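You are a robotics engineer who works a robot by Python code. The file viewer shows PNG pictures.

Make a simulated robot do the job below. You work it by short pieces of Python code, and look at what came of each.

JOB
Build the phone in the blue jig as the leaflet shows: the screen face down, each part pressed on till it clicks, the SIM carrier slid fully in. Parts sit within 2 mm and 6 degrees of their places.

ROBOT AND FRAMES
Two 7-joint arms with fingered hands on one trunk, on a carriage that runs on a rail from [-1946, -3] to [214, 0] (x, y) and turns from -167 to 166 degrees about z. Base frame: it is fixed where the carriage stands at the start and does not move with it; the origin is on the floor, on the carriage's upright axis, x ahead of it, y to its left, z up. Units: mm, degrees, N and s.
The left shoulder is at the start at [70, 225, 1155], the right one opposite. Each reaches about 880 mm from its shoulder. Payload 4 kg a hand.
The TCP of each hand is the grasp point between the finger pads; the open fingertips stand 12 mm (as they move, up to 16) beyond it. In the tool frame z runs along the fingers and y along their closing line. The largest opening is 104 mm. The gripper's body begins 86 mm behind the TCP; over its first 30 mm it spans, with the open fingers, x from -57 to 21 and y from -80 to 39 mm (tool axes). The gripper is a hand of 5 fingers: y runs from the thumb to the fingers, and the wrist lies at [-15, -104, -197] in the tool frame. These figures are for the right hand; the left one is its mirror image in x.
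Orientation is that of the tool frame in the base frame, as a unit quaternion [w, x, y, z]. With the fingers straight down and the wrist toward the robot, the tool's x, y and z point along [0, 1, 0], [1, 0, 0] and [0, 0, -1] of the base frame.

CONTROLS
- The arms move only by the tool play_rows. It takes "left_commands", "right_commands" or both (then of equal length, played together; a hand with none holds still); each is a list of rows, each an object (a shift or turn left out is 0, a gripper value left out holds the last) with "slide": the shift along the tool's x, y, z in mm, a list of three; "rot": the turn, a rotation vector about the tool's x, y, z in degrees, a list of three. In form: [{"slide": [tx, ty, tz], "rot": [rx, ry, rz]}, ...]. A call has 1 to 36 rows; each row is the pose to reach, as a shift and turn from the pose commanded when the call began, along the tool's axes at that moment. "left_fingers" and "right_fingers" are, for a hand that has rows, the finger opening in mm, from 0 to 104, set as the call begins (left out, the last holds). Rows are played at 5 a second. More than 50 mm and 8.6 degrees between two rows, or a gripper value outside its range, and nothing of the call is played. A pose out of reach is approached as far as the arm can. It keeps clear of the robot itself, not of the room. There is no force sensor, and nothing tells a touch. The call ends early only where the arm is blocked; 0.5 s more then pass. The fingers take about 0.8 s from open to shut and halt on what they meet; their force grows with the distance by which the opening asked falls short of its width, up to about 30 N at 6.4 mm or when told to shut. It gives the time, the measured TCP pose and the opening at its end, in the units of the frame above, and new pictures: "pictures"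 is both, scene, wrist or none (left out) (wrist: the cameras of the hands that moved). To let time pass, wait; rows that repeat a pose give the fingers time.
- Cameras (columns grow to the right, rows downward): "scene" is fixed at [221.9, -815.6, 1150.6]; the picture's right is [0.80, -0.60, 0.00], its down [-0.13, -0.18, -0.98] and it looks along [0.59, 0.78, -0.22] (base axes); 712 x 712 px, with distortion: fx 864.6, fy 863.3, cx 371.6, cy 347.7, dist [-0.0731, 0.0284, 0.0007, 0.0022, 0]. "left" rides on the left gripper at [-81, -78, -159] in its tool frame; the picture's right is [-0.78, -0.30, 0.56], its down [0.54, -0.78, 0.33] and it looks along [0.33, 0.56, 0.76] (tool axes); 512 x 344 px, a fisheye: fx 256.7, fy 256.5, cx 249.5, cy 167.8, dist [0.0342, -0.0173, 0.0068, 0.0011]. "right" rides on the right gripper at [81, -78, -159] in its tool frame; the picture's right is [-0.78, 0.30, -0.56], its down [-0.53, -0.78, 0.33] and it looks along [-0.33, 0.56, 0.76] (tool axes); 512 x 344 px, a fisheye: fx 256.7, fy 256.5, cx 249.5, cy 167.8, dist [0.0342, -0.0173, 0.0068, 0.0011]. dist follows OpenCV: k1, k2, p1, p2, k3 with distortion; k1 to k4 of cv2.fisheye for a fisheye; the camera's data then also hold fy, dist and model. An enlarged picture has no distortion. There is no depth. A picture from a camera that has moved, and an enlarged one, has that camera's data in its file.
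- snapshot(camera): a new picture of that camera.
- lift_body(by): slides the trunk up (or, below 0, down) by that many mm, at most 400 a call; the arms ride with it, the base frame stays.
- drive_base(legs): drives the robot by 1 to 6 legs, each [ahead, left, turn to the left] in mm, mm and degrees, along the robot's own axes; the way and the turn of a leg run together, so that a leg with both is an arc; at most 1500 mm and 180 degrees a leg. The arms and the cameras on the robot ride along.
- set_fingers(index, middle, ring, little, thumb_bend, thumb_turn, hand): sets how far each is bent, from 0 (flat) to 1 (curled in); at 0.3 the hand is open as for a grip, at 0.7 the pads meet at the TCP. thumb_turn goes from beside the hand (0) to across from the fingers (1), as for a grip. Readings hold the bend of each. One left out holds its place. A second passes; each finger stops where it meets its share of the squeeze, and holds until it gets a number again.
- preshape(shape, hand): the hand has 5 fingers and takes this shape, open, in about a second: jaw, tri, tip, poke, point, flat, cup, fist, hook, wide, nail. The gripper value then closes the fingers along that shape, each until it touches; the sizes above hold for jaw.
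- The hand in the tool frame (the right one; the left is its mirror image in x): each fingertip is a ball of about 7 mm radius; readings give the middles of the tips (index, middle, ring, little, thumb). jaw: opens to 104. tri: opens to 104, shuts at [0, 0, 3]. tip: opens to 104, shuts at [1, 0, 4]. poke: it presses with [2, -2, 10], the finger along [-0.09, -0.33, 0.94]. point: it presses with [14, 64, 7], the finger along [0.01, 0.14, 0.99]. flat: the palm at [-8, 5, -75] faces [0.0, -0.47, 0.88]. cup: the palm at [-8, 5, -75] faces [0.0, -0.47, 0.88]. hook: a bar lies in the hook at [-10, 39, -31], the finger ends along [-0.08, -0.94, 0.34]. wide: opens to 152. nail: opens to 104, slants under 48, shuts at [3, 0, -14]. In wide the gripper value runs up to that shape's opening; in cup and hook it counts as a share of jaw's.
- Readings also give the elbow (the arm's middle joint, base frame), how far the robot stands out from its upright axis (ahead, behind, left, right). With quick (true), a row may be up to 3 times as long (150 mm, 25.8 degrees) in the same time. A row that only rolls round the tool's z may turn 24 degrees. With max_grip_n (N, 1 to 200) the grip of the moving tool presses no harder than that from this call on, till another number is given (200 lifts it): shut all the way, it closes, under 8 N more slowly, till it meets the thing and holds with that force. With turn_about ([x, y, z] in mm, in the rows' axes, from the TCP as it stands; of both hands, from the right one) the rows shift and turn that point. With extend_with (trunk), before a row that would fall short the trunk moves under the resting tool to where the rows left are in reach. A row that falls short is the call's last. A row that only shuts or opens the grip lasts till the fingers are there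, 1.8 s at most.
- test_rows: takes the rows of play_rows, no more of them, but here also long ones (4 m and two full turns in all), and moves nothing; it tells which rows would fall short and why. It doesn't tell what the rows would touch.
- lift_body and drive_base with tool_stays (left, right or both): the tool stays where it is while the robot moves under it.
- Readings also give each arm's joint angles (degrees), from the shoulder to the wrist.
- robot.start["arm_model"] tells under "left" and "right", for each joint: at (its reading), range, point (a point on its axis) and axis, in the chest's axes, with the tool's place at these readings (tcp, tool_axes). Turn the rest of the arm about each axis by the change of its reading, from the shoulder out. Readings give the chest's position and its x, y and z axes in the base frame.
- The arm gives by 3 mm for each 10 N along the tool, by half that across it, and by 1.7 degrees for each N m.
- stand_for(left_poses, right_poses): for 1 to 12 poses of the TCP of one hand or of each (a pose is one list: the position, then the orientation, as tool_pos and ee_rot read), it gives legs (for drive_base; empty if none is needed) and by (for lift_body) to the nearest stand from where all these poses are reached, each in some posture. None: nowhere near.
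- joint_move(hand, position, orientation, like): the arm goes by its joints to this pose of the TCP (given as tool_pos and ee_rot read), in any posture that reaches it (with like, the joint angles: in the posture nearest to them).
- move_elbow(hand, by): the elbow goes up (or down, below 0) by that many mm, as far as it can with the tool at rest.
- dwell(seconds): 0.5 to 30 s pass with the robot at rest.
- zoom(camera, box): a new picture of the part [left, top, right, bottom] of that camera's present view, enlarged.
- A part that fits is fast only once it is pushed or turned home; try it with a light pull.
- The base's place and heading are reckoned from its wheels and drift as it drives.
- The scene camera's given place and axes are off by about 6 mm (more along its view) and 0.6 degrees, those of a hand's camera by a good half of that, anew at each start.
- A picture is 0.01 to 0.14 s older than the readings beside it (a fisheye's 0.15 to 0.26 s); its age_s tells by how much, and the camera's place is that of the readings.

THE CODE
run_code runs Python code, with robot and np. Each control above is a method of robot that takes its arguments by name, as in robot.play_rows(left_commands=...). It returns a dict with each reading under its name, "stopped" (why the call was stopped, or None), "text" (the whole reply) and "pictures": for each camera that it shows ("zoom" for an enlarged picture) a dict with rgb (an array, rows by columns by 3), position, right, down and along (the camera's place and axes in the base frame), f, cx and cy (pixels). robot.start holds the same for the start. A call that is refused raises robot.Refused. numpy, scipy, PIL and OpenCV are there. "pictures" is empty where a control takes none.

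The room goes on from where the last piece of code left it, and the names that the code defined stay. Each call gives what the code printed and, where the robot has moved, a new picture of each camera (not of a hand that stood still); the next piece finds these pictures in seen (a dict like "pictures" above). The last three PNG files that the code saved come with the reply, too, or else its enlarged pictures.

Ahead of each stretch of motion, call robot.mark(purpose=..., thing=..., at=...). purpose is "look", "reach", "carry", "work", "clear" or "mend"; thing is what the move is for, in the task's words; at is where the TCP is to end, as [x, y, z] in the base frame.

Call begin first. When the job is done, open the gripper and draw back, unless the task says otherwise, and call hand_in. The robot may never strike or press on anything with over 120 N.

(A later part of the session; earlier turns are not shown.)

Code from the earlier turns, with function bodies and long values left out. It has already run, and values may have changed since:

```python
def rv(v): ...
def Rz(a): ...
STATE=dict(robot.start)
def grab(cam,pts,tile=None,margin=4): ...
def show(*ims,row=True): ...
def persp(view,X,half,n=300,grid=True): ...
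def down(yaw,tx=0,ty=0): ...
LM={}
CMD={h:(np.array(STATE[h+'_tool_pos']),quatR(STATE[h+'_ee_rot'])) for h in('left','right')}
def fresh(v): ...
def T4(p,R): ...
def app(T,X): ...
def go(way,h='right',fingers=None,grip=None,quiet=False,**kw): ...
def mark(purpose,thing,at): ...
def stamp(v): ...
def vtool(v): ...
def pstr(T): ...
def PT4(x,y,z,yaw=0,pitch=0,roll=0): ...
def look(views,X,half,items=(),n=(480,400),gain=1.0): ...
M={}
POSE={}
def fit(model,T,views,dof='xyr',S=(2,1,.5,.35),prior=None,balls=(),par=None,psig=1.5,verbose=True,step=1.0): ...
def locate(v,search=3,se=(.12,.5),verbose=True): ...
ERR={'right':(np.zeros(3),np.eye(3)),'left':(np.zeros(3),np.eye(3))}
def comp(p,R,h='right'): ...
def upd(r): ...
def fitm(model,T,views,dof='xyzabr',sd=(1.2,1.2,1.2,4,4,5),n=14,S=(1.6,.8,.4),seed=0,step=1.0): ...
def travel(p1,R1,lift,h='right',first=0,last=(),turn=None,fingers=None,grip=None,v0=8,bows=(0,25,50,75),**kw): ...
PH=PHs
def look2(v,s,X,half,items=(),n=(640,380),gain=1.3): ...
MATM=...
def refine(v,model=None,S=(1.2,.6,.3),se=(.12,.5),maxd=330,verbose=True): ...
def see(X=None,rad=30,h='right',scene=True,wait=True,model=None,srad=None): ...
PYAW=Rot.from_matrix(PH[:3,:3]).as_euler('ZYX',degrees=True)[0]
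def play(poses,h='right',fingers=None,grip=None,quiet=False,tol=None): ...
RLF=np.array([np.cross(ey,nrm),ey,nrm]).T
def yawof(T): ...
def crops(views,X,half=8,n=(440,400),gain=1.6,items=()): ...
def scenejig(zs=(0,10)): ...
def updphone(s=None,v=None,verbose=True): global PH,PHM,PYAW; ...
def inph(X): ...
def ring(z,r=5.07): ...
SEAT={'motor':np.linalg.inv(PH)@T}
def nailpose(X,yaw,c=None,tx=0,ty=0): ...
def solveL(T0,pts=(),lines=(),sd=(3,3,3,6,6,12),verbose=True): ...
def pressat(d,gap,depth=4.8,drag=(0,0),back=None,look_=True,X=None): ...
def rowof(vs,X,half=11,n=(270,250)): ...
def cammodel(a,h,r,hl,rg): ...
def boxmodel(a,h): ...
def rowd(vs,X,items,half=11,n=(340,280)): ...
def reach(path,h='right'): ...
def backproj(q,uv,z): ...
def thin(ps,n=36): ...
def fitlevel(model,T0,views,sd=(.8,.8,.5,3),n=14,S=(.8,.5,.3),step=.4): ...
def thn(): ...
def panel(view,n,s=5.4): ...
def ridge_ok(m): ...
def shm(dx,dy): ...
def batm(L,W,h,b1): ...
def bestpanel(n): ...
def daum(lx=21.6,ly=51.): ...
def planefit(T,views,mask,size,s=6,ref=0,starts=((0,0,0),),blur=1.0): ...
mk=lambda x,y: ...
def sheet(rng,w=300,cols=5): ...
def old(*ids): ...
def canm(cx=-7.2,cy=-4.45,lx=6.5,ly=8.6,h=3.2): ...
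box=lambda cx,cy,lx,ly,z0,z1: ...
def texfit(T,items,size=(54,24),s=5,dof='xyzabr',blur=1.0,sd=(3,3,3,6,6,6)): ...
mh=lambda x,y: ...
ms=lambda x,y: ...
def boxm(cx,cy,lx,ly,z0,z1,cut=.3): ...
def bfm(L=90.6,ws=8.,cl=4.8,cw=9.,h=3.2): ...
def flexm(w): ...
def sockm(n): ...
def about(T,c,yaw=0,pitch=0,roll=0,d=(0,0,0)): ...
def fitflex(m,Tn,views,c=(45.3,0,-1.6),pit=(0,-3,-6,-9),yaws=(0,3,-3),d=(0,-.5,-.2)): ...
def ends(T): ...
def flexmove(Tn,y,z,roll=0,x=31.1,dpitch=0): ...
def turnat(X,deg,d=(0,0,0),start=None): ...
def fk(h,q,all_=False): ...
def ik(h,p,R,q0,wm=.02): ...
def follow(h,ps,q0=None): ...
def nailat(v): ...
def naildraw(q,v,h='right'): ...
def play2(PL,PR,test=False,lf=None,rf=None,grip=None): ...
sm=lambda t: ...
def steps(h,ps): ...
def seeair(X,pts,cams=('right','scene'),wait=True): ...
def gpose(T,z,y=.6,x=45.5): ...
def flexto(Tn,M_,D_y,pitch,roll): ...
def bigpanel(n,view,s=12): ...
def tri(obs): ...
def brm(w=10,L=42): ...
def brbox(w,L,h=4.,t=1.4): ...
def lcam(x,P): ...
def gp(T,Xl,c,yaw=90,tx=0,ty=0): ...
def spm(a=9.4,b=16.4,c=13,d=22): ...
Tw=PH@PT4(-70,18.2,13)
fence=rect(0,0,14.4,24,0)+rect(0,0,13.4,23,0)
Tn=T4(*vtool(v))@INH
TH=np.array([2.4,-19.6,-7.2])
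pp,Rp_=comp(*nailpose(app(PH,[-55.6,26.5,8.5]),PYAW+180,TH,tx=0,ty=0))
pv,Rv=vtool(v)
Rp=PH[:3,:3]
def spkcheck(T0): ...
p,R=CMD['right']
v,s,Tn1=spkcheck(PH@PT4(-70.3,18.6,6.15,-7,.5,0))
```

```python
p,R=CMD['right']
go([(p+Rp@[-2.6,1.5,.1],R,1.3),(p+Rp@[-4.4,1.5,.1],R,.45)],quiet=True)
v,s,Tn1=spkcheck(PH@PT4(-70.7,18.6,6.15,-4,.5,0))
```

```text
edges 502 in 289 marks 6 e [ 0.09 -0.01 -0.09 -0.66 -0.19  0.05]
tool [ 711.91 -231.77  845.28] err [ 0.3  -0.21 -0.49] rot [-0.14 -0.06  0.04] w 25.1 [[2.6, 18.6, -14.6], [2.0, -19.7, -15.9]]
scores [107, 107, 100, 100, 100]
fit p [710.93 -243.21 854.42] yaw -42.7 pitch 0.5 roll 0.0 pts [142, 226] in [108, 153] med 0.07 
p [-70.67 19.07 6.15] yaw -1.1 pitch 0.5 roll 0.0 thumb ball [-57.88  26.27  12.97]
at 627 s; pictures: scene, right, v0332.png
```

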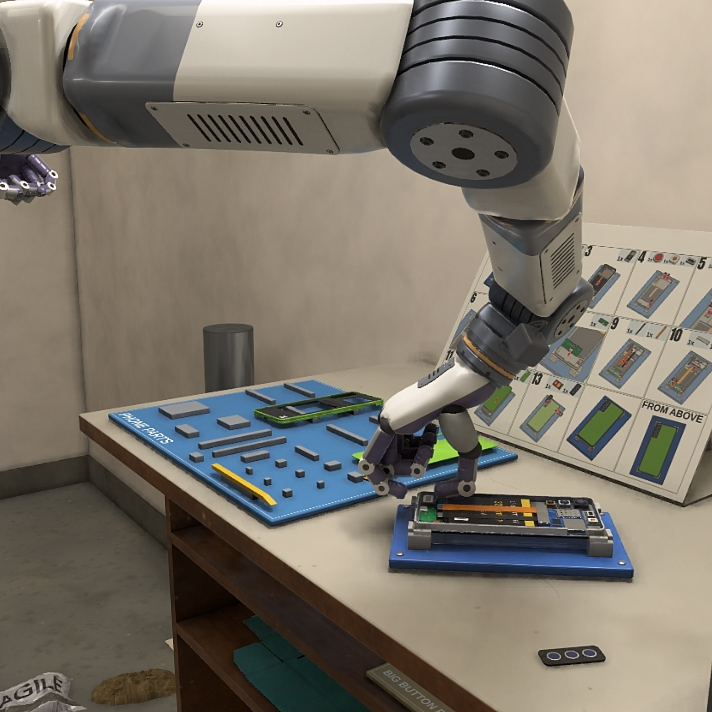

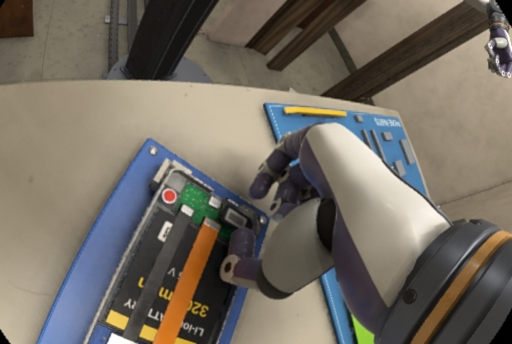

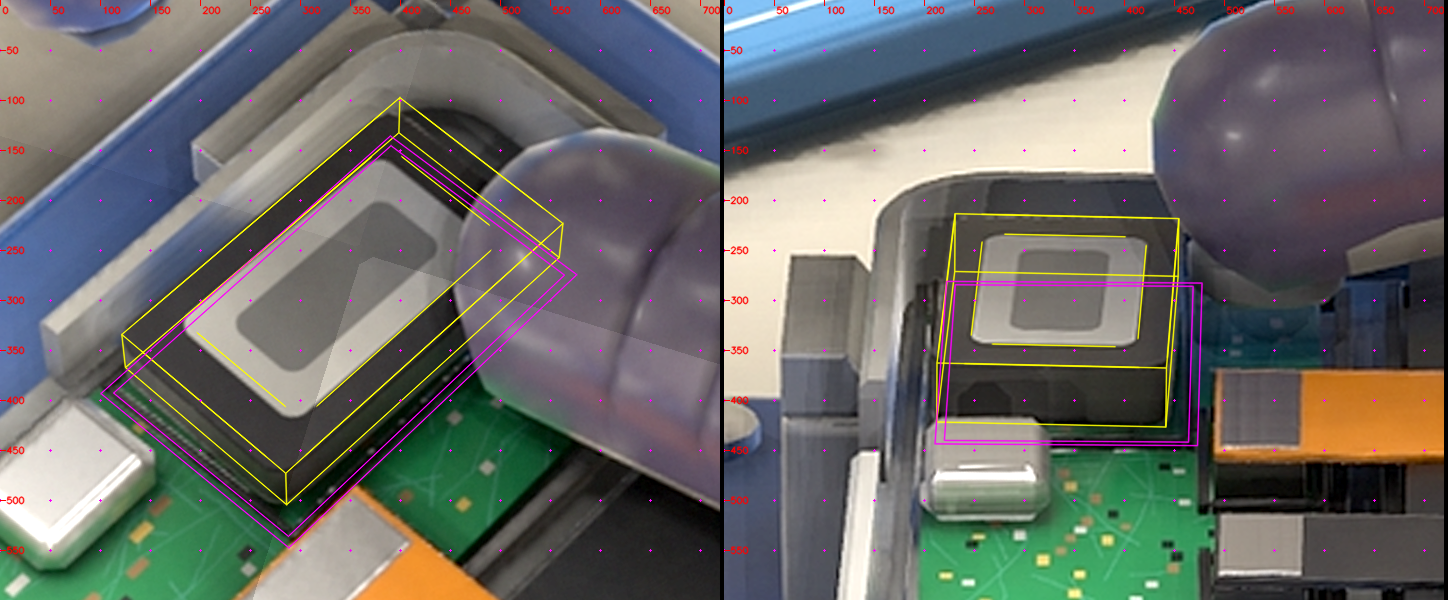

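```python
TH=np.array([2.3,-19.3,-7.4])
ERR['right']=(np.array([.3,.3,-.5]),np.eye(3))
pp,Rp_=comp(*nailpose(app(PH,[-70.6,18.6,6.15]),PYAW+180,TH,tx=7,ty=0))
mark('work','loudspeaker',pp)
p,R=CMD['right']
go([(p+Rp@[2,0,.3],R,1.5),(p+Rp@[2,0,5.5],R,3),(pp+[0,0,4],Rp_,5),(pp+[0,0,1.6],Rp_,1.3)],quiet=True,wmax=3)
v,s,Tn1=spkcheck(PH@PT4(-70.65,18.7,6.15,-1,.5,0))
```

```text
edges 408 in 221 marks 8 e [-0.01  0.04 -0.03 -0.47  1.15 -0.46]
tool [ 698.24 -229.14  845.96] err [-0.02  0.92 -0.86] rot [-0.05 -0.05 -0.02] w 25.1 [[2.6, 18.6, -14.6], [2.0, -19.7, -15.9]]
scores [58, 58, 58, 55, 51]
fit p [710.50 -243.70 854.42] yaw -42.7 pitch 0.5 roll -0.0 pts [90, 166] in [57, 74] med 0.12 
p [-70.67 18.41 6.15] yaw -1.0 pitch 0.5 roll -0.0 thumb ball [-71.91  19.14  15.9 ]
at 630 s; pictures: scene, right, v0333.png
```

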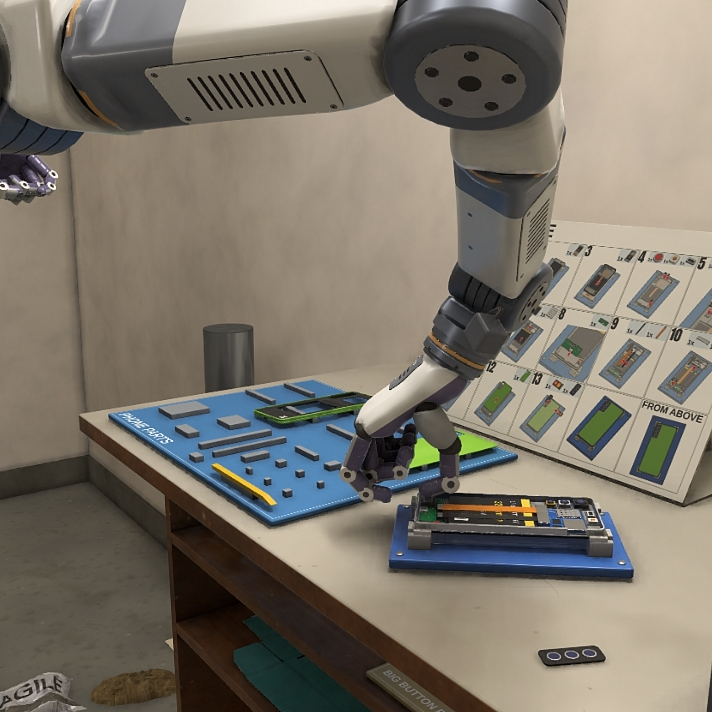

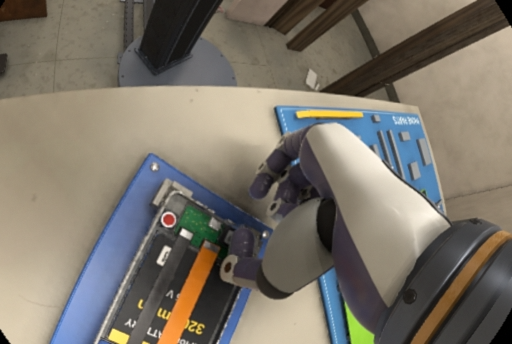

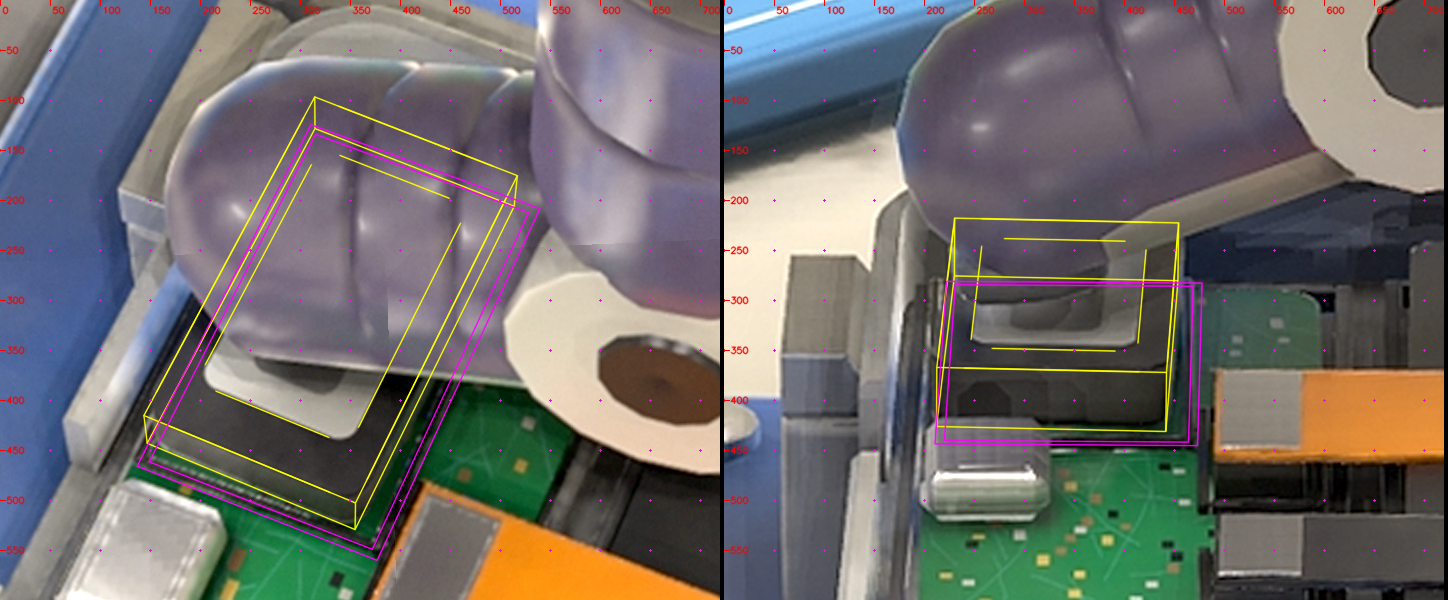

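```python
s0=s
p,R=CMD['right'];Xc=p+R@TH;R2=R@rv([-6,0,0]);p2=Xc-R2@TH+Rp@[.9,-.5,0]
go([(p2,R2,1.2),(p2+[0,0,-1.2],R2,1),(p2+Rp@[.35,0,-2.4],R2,.7),(p2+Rp@[.7,0,-4.],R2,1),(p2+Rp@[1.2,0,-7.],R2,1.3)],quiet=True,wmax=3)
vp,sp=see(Tw[:3,3]-[0,0,6],20)
go([(p2+Rp@[.5,0,-2.5],R2,2.2),(p2+[0,0,7],R2,5)],quiet=True)
v,s=see(Tw[:3,3]-[0,0,6],24);updphone(s)
T=fitm(M['spk'],PH@PT4(-70.4,18.4,5.2),[v,s],'xyzabr',sd=(.4,.4,.5,1,1,1.5),n=10,S=(.6,.4,.3),step=.4);print(pstr(np.linalg.inv(PH)@T))
show(rowof([s0,sp,s],app(PH,[-70,12,4]),13,(440,360)))
Q=crops([v,s],Tn[:3,3]-[0,0,3],20,n=(720,600),gain=1.5,items=[(M['spk'],T)])
```

```text
edges 387 in 188 marks 7 e [ 0.05  0.03 -0.09 -0.13  0.05 -1.07]
tool [ 699.21 -230.02  844.42] err [0.39 1.2  2.64] rot [-0.18 -0.31 -0.1 ] w 24.3 [[2.6, 18.6, -14.6], [2.5, -18.7, -15.6]]
edges 424 in 216 marks 7 e [ 0.08  0.05 -0.12  0.22  0.51 -0.79]
tool [ 697.9 -229.7  855. ] err [-0.02  0.72 -0.79] rot [-0.01  0.04 -0.06] w 25.2 [[2.6, 18.6, -14.6], [2.3, -19.7, -14.4]]
phone moved p [0.06 0.63 0.00] yaw -0.1 pitch 0.0 roll 0.0 | from first p [-0.12 0.60 0.00] yaw 0.2 pitch 0.0 roll 0.0
scores [99, 97, 96, 96, 96]
fit p [710.94 -243.67 853.54] yaw -41.6 pitch -0.0 roll -0.1 pts [122, 221] in [90, 159] med 0.07 
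p [-70.44 18.01 5.27] yaw 0.1 pitch -0.0 roll -0.1
at 635 s; pictures: scene, right, v0334.png, v0335.png
```

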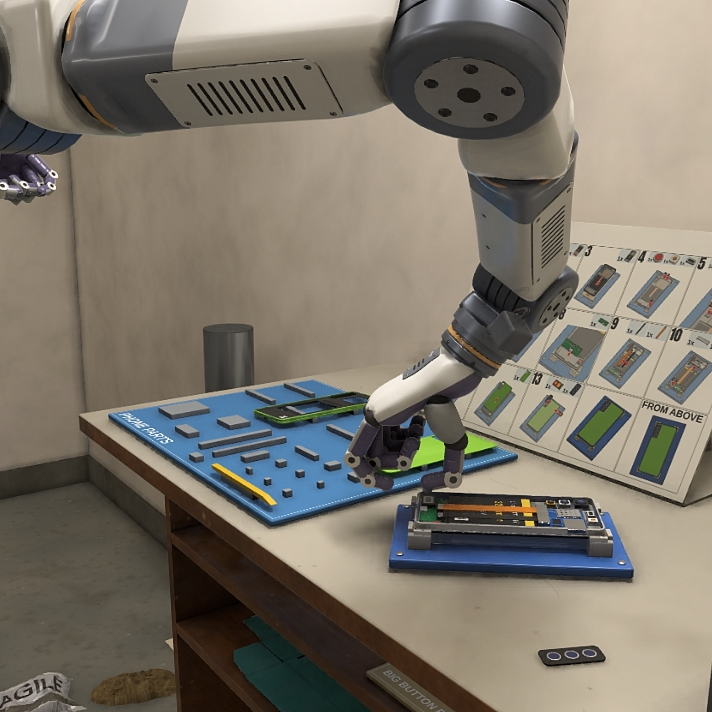

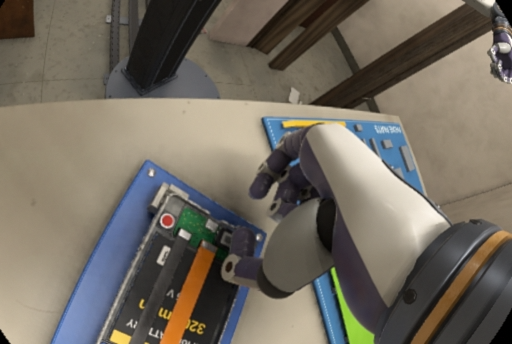

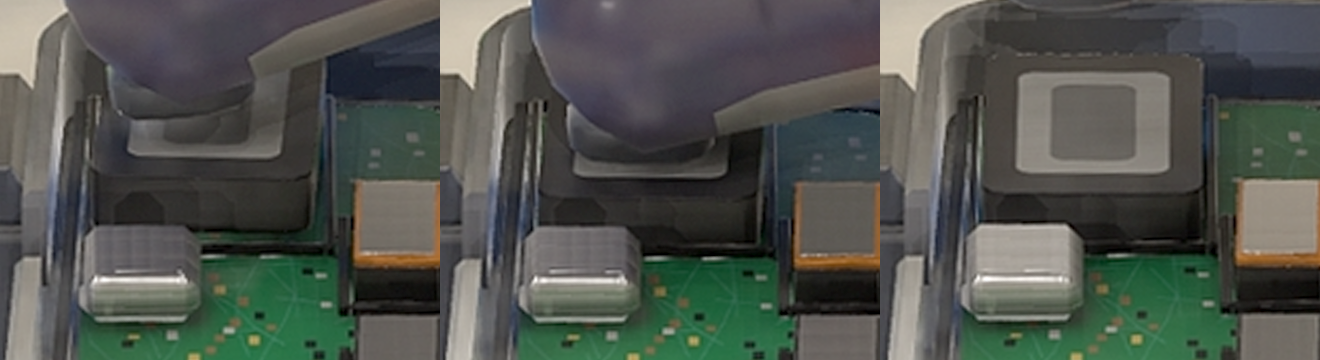

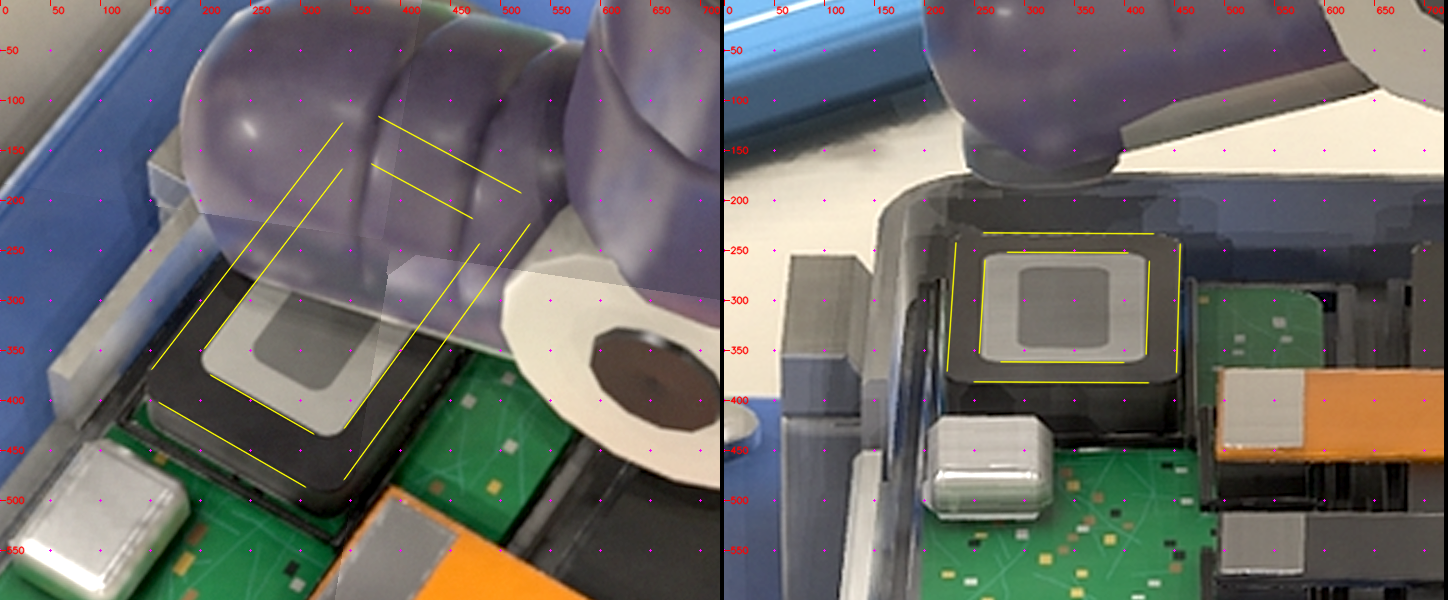

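```python
SEAT['spk']=PT4(-70.4,18.3,5.1)
Tr=POSE['rear'];print([(a.round(1).tolist(),b.round(1).tolist(),c) for a,b,c in M['rear']])
sr=fresh(grab('scene',[app(Tr,[a,b,c]) for a in(-85,85) for b in(-40,40) for c in(-8,3)]))
look([sr],Tr[:3,3],85,items=[(M['rear'],Tr)],n=(1400,460),gain=1.3)
show(rowd([sr],app(Tr,[-78,-34,-2]),[],half=14,n=(680,460)),rowd([sr],app(Tr,[55,-36,-2]),[],half=22,n=(680,460)))
ims=[]
for n in('L11','L12','L13'):
    c=LM[n]['X']+RLF@np.array([-36,-36,0.]);sl=fresh(grab('scene',[c+RLF@np.array([a,b,0]) for a in(-46,46) for b in(-42,42)]));ims.append(panel(sl,n,6.))
show(*ims)
```

```text
[([82.9, -28.7, 0.9], [82.9, 28.7, 0.9], np.float64(-5.378578729811154)), ([72.9, 38.7, 0.9], [-72.9, 38.7, 0.9], np.float64(-5.378578729811154)), ([-82.9, 28.7, 0.9], [-82.9, -28.7, 0.9], np.float64(-5.378578729811154)), ([-67.0, -38.7, 0.9], [43.0, -38.7, 0.9], np.float64(-5.378578729811154)), ([12.5, -27.0, 0.0], [12.5, 27.2, 0.0], None), ([11.5, 28.2, 0.0], [-50.5, 28.2, 0.0], None), ([-51.5, 27.2, 0.0], [-51.5, -27.0, 0.0], None), ([-50.5, -28.0, 0.0], [11.5, -28.0, 0.0], None), ([78.1, 19.1, 0.0], [78.1, 33.2, 0.0], None), ([77.1, 34.2, 0.0], [36.9, 34.2, 0.0], None), ([35.9, 33.2, 0.0], [35.9, 19.1, 0.0], None), ([36.9, 18.1, 0.0], [77.1, 18.1, 0.0], None), ([70.6, -26.9, 0.0], [70.6, 7.2, 0.0], None), ([69.6, 8.2, 0.0], [41.4, 8.2, 0.0], None), ([40.4, 7.2, 0.0], [40.4, -26.9, 0.0], None), ([41.4, -27.9, 0.0], [69.6, -27.9, 0.0], None)]
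at 635 s; pictures: v0336.png, v0337.png, v0338.png
```

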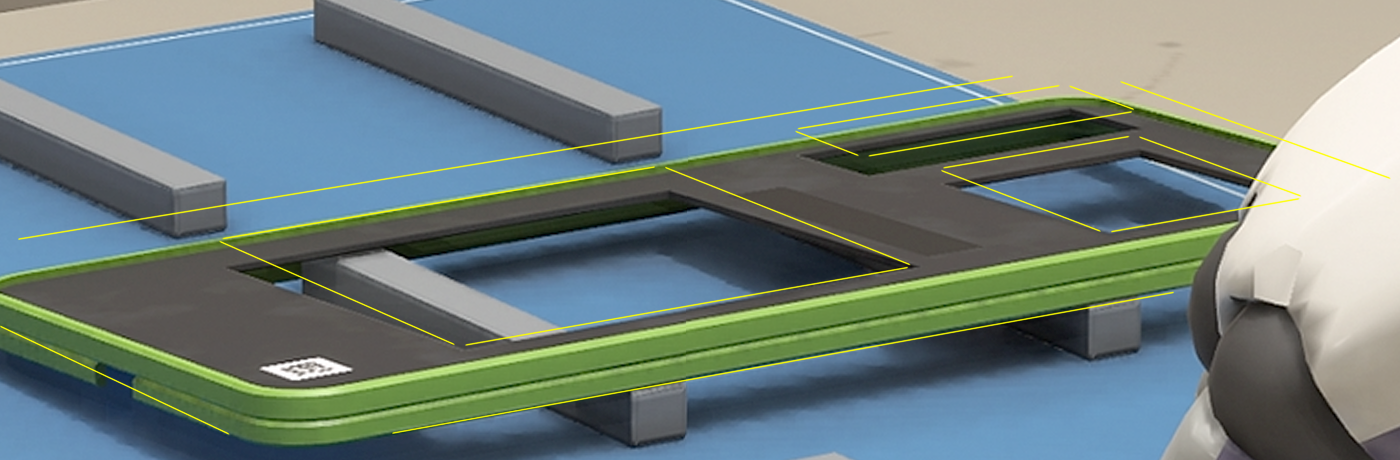

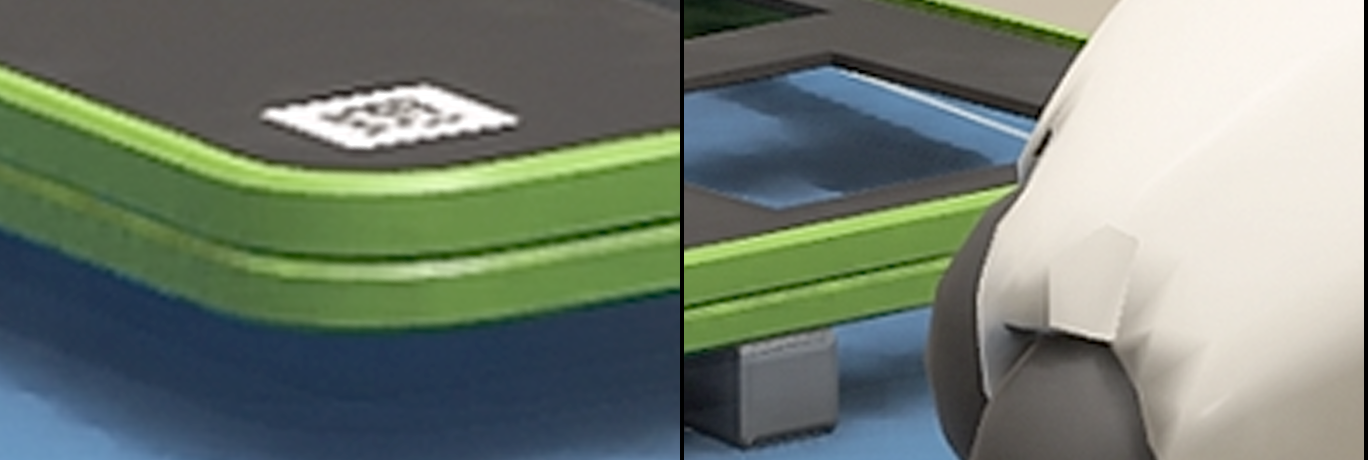

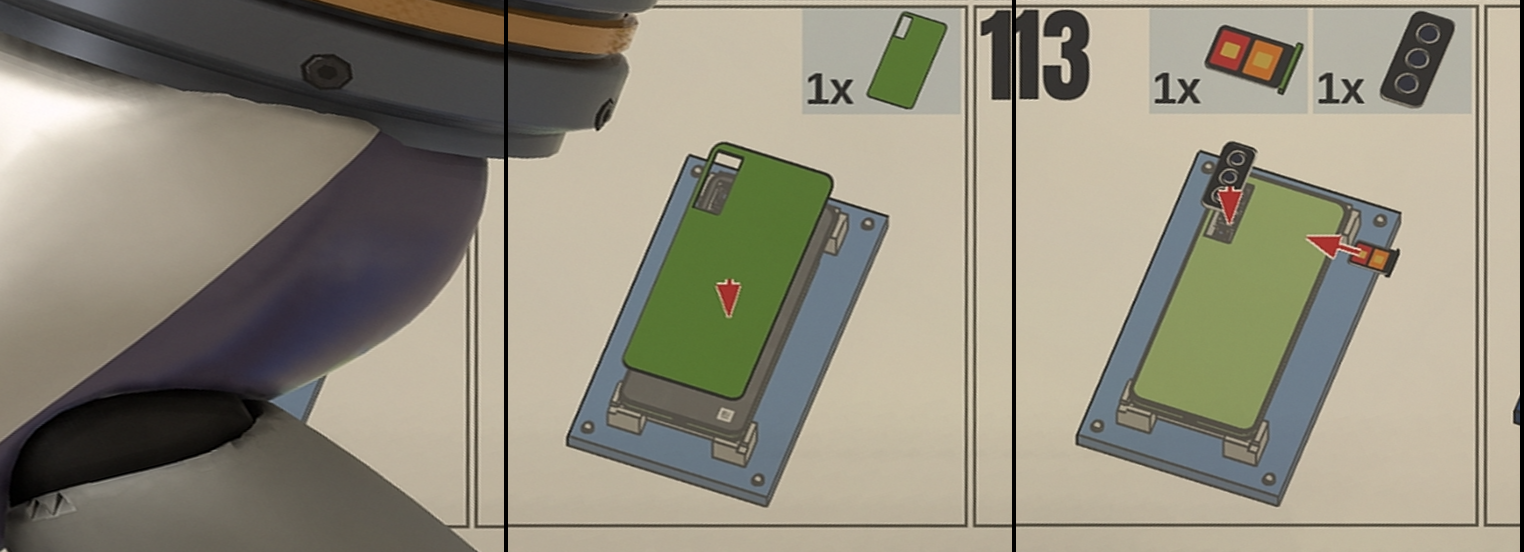

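```python
vl=stamp(grab('left',[app(Tr,[a,b,c]) for a in(-90,90) for b in(-45,45) for c in(-8,3)]+[[620,-140,827],[930,-140,827],[620,270,827],[930,270,827]]))
locate(vl);refine(vl,MATM,maxd=900)
Tr1=fitm(M['rear'],Tr@PT4(0,2,-1.7,0,0,-3),[sr,vl],'xyzabr',sd=(1,1.5,.7,1,.3,.7),n=10,S=(2,1,.5),step=1.5)
look([sr],Tr[:3,3],85,items=[(M['rear'],Tr1)],n=(1400,460),gain=1.3)
look([vl],Tr[:3,3],100,items=[(M['rear'],Tr1)],n=(1000,700),gain=1.2)
```

```text
located by 23 med 0.06 max 1.05 e [-0.12 -0.08  0.01 -0.1   0.24  0.53]
edges 1293 in 978 marks 23 e [-0.08 -0.08  0.02 -0.18  0.07  0.99]
scores [1037, 1036, 1036, 1034, 1034]
fit p [834.75 130.67 837.73] yaw -0.1 pitch -0.0 roll -3.6 pts [519, 502] in [304, 329] med 0.08
at 635 s; pictures: v0339.png, v0340.png
```

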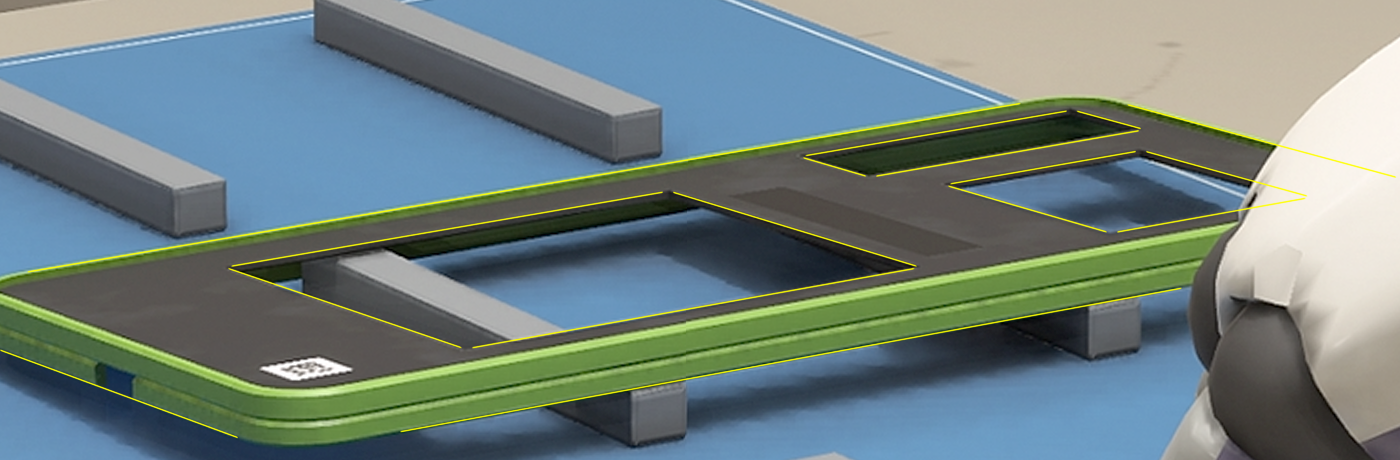

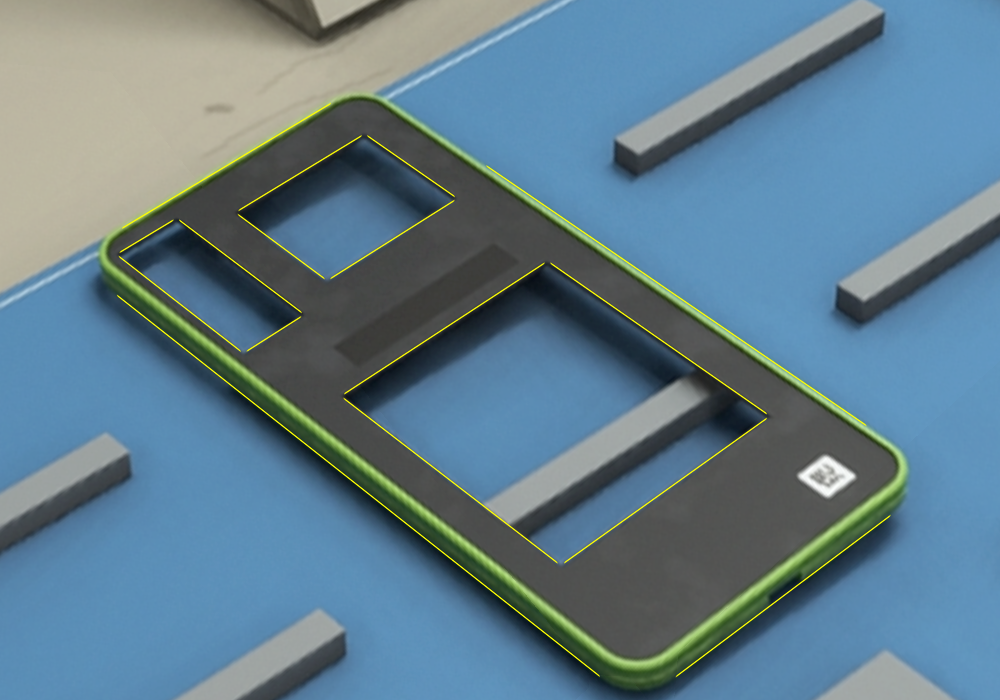

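```python
Tr=Tr1.copy();POSE['rear']=Tr
TC=np.array([-.8,0,3.2])
Rg=down(yawof(Tr)+90,tx=2.0);Xg=app(Tr,[0,0,0]);Xg[2]=836.7;pg=Xg-Rg@TC
mark('reach','rear frame',pg)
ERR['right']=(np.array([-.5,.3,-.8]),np.eye(3))
travel(*comp(pg+[0,0,32],Rg),900,first=6,fingers=60)
upd(robot.preshape(shape='tri',hand='right'))
go([comp(pg+[0,0,12],Rg)+(8,)],fingers=90,grip=7)
v,s=see(Tr[:3,3],60,srad=70)
Tr1=fit(M['rear'],Tr,[v,s],'xyzabr',S=(1,.5,.35),step=1.2)
pv,Rv=vtool(v);F=np.array(STATE['right_fingertips']);print('tips in part',app(np.linalg.inv(Tr1),pv+F[[0,1,4]]@Rv.T))
look2(v,s,Tr[:3,3],70,items=[(M['rear'],Tr1)],n=(680,500),gain=1.2)
```

```text
t 637.8 right at [833.6 129.4 871.8] err [-0.85 -1.09 -0.9 ] rot err [-0.06 -0.23  0.11] w 59.9 tips [-0.2, 36.6, -5.2] [-0.2, -37.9, -6.1]
t 639.9 right at [834.3 130.  851.4] err [-0.15 -0.49 -1.3 ] rot err [-0.06 -0.34  0.11] w 92.1 tips [9.2, 50.9, 5.0] [-0.3, -51.2, 3.3]
edges 684 in 521 marks 6 e [-0.01  0.   -0.02  0.24  0.07 -0.72]
tool [835.08 130.06 850.58] err [ 0.63 -0.43 -2.12] rot [-0.06 -0.31  0.2 ] w 92.2 [[9.8, 52.1, 4.2], [-0.5, -52.9, 2.5]]
fit p [834.69 130.67 837.75] yaw 0.1 pitch 0.0 roll -3.7 pts [375, 566] in [365, 313] med 0.07 
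tips in part [[ -9.4   50.76   9.99]
 [  9.4   50.66  10.29]
 [  0.91 -54.24   8.77]]
at 640 s; pictures: scene, right, v0341.png
```

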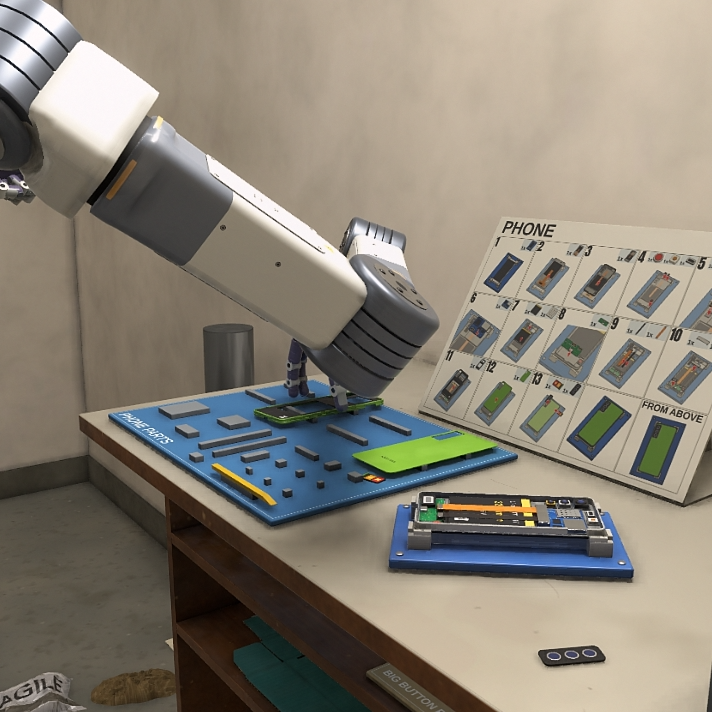

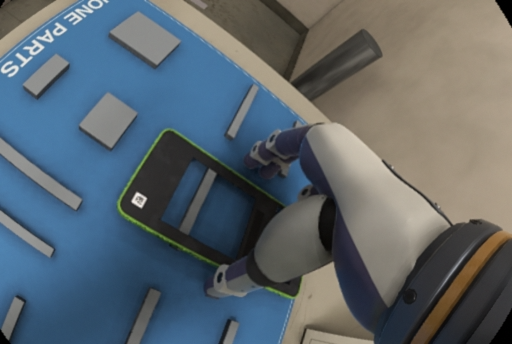

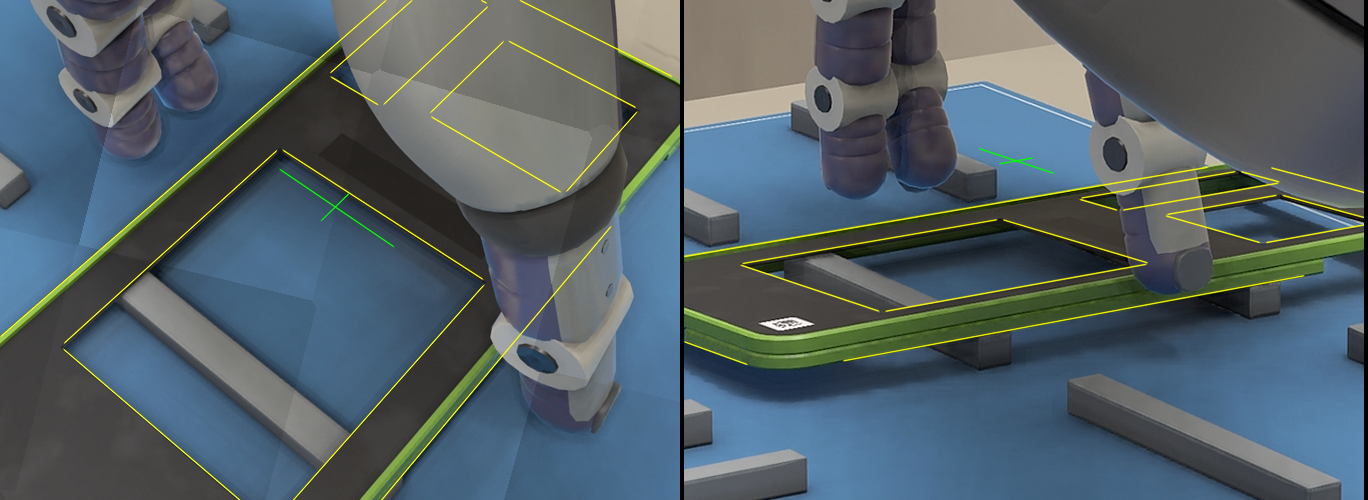

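```python
sj=scenejig();updphone(sj)
a=persp(sj,app(PH,[-42,0,3]),44,(1400,620))['rgb'];b=persp(sj,app(PH,[42,0,3]),44,(1400,620))['rgb']
show((255*(a/255.)**.8).astype(np.uint8));show((255*(b/255.)**.8).astype(np.uint8))
SJ10=sj
```

```text
phone moved p [0.15 -0.16 0.00] yaw -0.3 pitch 0.0 roll 0.0 | from first p [0.03 0.43 0.00] yaw -0.0 pitch 0.0 roll 0.0
at 640 s; pictures: v0342.png, v0343.png
```

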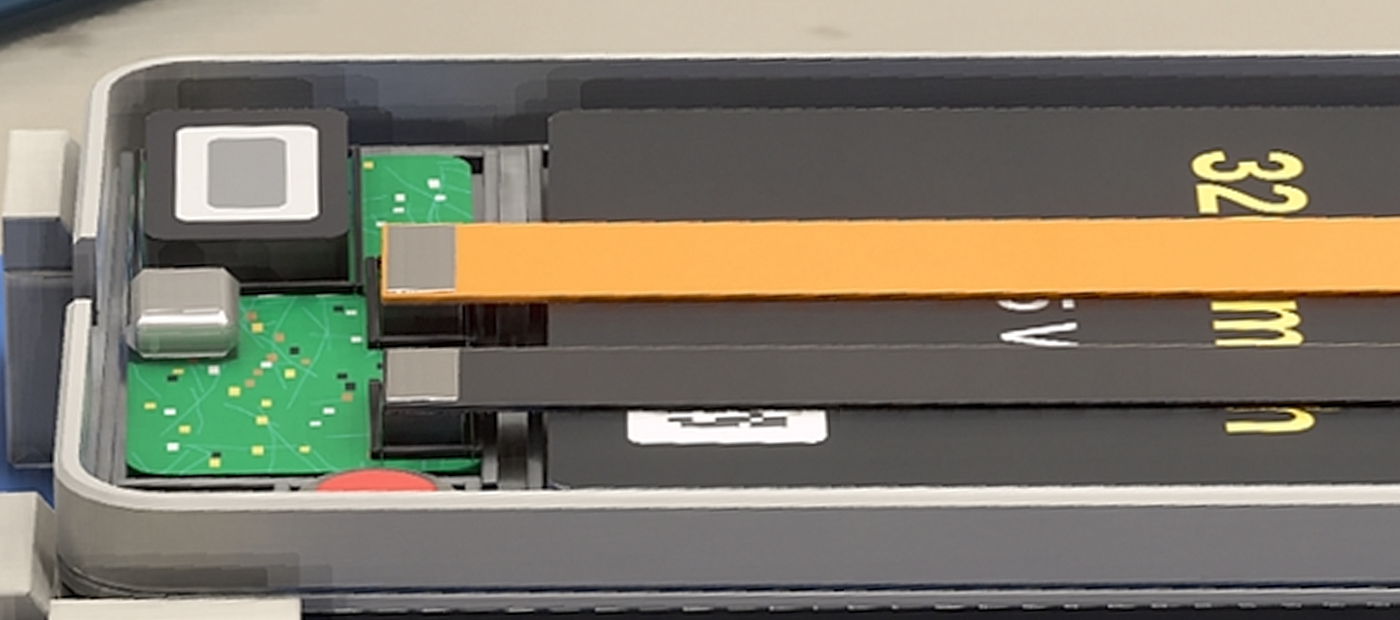

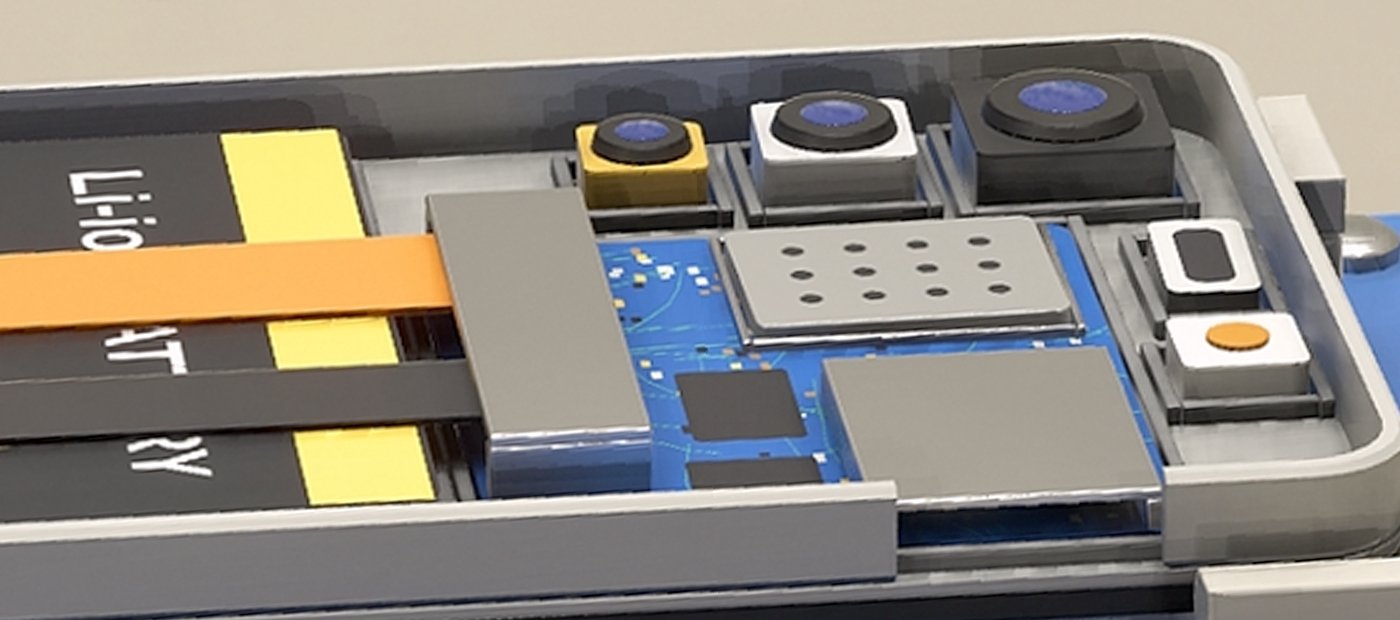

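```python
Tr=Tr1.copy();p,R=CMD['right']
go([(p+Tr[:3,:3]@[-.2,1.6,-6.5],R,4),(p+Tr[:3,:3]@[-.2,1.6,-9.9],R,1.8)],quiet=True)
v,s=see(Tr[:3,3],55,srad=60)
pv,Rv=vtool(v);F=np.array(STATE['right_fingertips']);tp=app(np.linalg.inv(Tr),pv+F[[0,1,4]]@Rv.T);print('tips in part',tp)
INH=np.linalg.inv(T4(pv,Rv))@Tr
if tp[:2,2].max()<.7:
    play([CMD['right']]*3,fingers=0,grip=7)
    mark('carry','rear frame',app(PH,[0,0,10]))
    LM['t_rqr']['gone']=True
    p,R=CMD['right'];go([(p+[0,0,3],R,1.5),(p+[0,0,14],R,5)],quiet=True)
    v,s=see(Tr[:3,3]+[0,0,14],60,srad=70)
    Tn=T4(*vtool(v))@INH
    Tn1=fitm(M['rear'],Tn,[v,s],'xyzabr',sd=(.7,1,.7,1,1,1),n=8,S=(2,1,.5),step=1.5)
    print('in hand',pstr(np.linalg.inv(Tn)@Tn1));pv,Rv=vtool(v);F=np.array(STATE['right_fingertips']);print('tips in part',app(np.linalg.inv(Tn1),pv+F[[0,1,4]]@Rv.T))
    look2(v,s,Tn[:3,3],80,items=[(M['rear'],Tn1)],n=(680,500),gain=1.2)
```

```text
edges 652 in 469 marks 6 e [-0.   -0.01 -0.02 -0.07 -0.3  -0.65]
tool [835.18 130.9  841.12] err [ 0.93 -0.54 -1.59] rot [-0.09 -0.27  0.18] w 92.2 [[9.8, 52.1, 4.2], [-0.5, -52.9, 2.5]]
tips in part [[ -9.29  52.21   0.58]
 [  9.51  52.1    0.87]
 [  1.01 -52.8   -0.59]]
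at 642 s; pictures: scene, right, 4883_zoom.png, 4885_zoom.png, 4886_zoom.png
```

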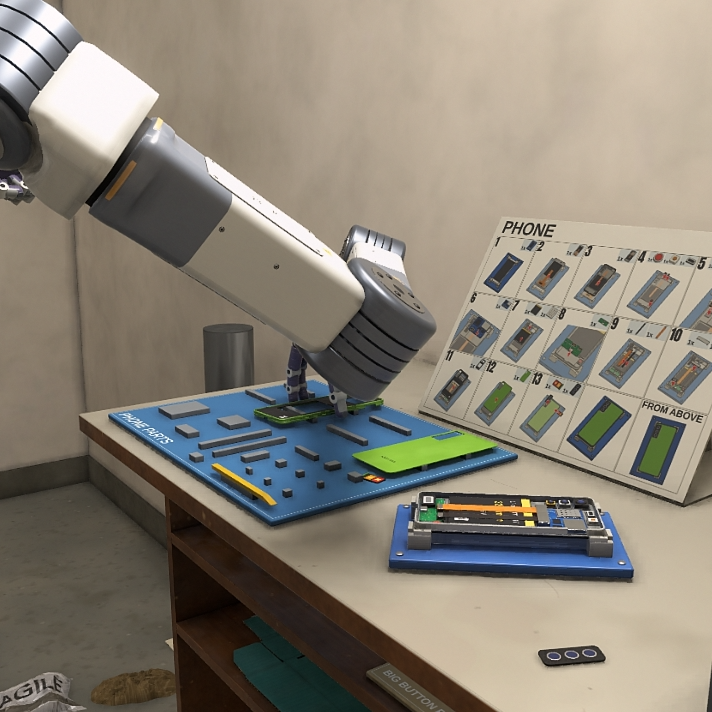

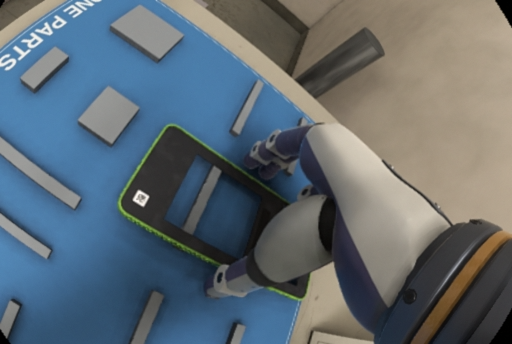

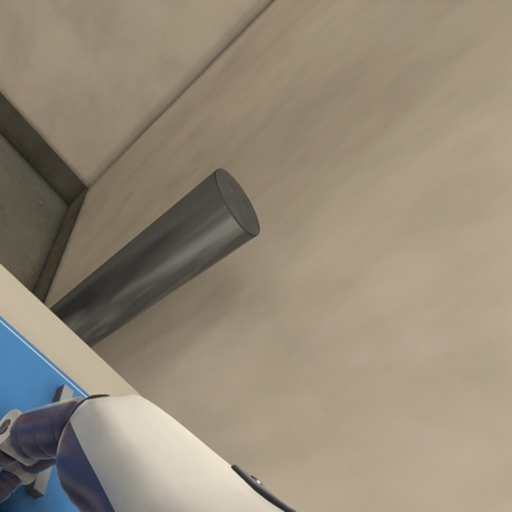

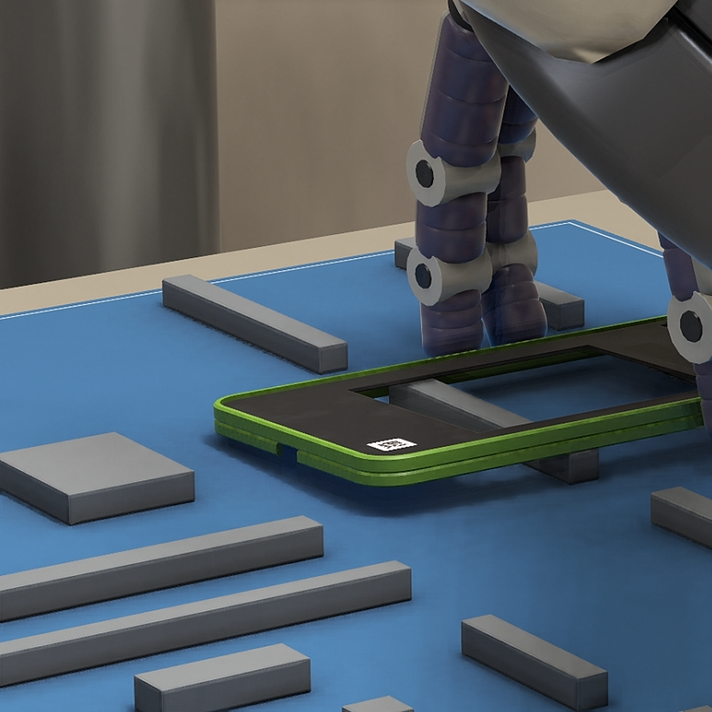

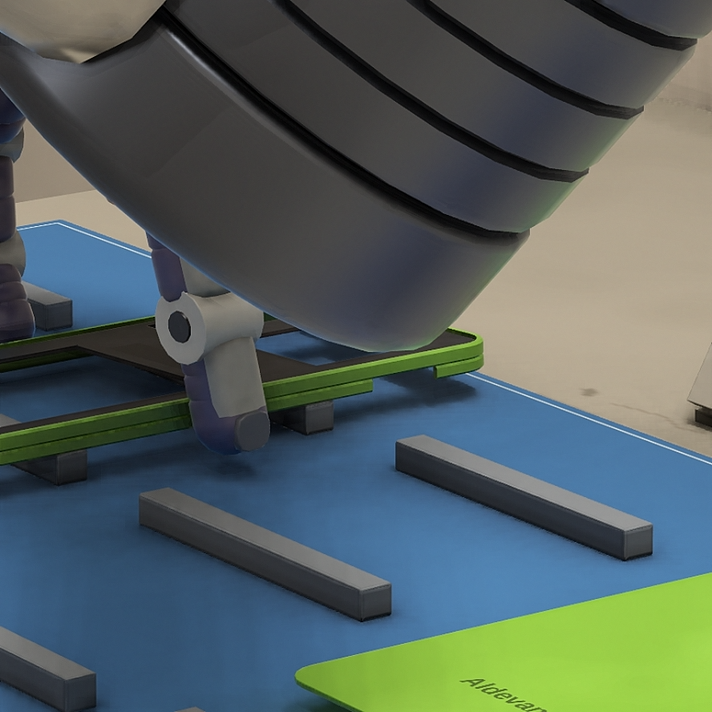

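```python
p,R=CMD['right'];c=np.array([0,52,4.]);R2=R@rv([-.7,0,0]);go([(p+R@c-R2@c-[0,0,.4],R2,1.2)],quiet=True)
INH=np.linalg.inv(T4(CMD['right'][0]+ERR['right'][0],ERR['right'][1]@R2))@Tr
play([CMD['right']]*3,fingers=0,grip=7)
mark('carry','rear frame',app(PH,[0,0,10]))
LM['t_rqr']['gone']=True
p,R=CMD['right'];go([(p+[0,0,3],R,1.5),(p+[0,0,14],R,5)],quiet=True)
v,s=see(Tr[:3,3]+[0,0,14],60,srad=70)
Tn=T4(*vtool(v))@INH
Tn1=fitm(M['rear'],Tn,[v,s],'xyzabr',sd=(.7,1,.7,1,1,1),n=8,S=(2,1,.5),step=1.5)
print('in hand',pstr(np.linalg.inv(Tn)@Tn1));pv,Rv=vtool(v);F=np.array(STATE['right_fingertips']);print('tips in part',app(np.linalg.inv(Tn1),pv+F[[0,1,4]]@Rv.T))
look2(v,s,Tn[:3,3],80,items=[(M['rear'],Tn1)],n=(680,500),gain=1.2)
```

```text
t 644.6 right at [833.4 132.  842.8] err [-0.85  0.62  1.12] rot err [ 0.04 -0.23  0.11] w 73.1 tips [9.2, 42.0, 4.4] [-0.2, -46.0, 1.9]
edges 696 in 516 marks 5 e [-0.04  0.02  0.01  0.42  0.22 -0.15]
tool [835.8 131.1 854.6] err [ 1.55 -0.28 -1.08] rot [-0.05 -0.23  0.18] w 63.5 [[8.2, 32.5, 4.2], [0.7, -40.6, 2.5]]
scores [269, 265, 237, 230, 217]
fit p [834.51 130.84 850.46] yaw 1.1 pitch 0.3 roll -6.8 pts [121, 164] in [80, 84] med 0.09 
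in hand p [-0.80 0.01 -1.81] yaw 1.1 pitch 0.2 roll -3.1
tips in part [[ -6.28  32.65   2.97]
 [ 10.89  42.03   4.52]
 [ -0.16 -40.41  -2.18]]
at 647 s; pictures: scene, right, v0344.png
```

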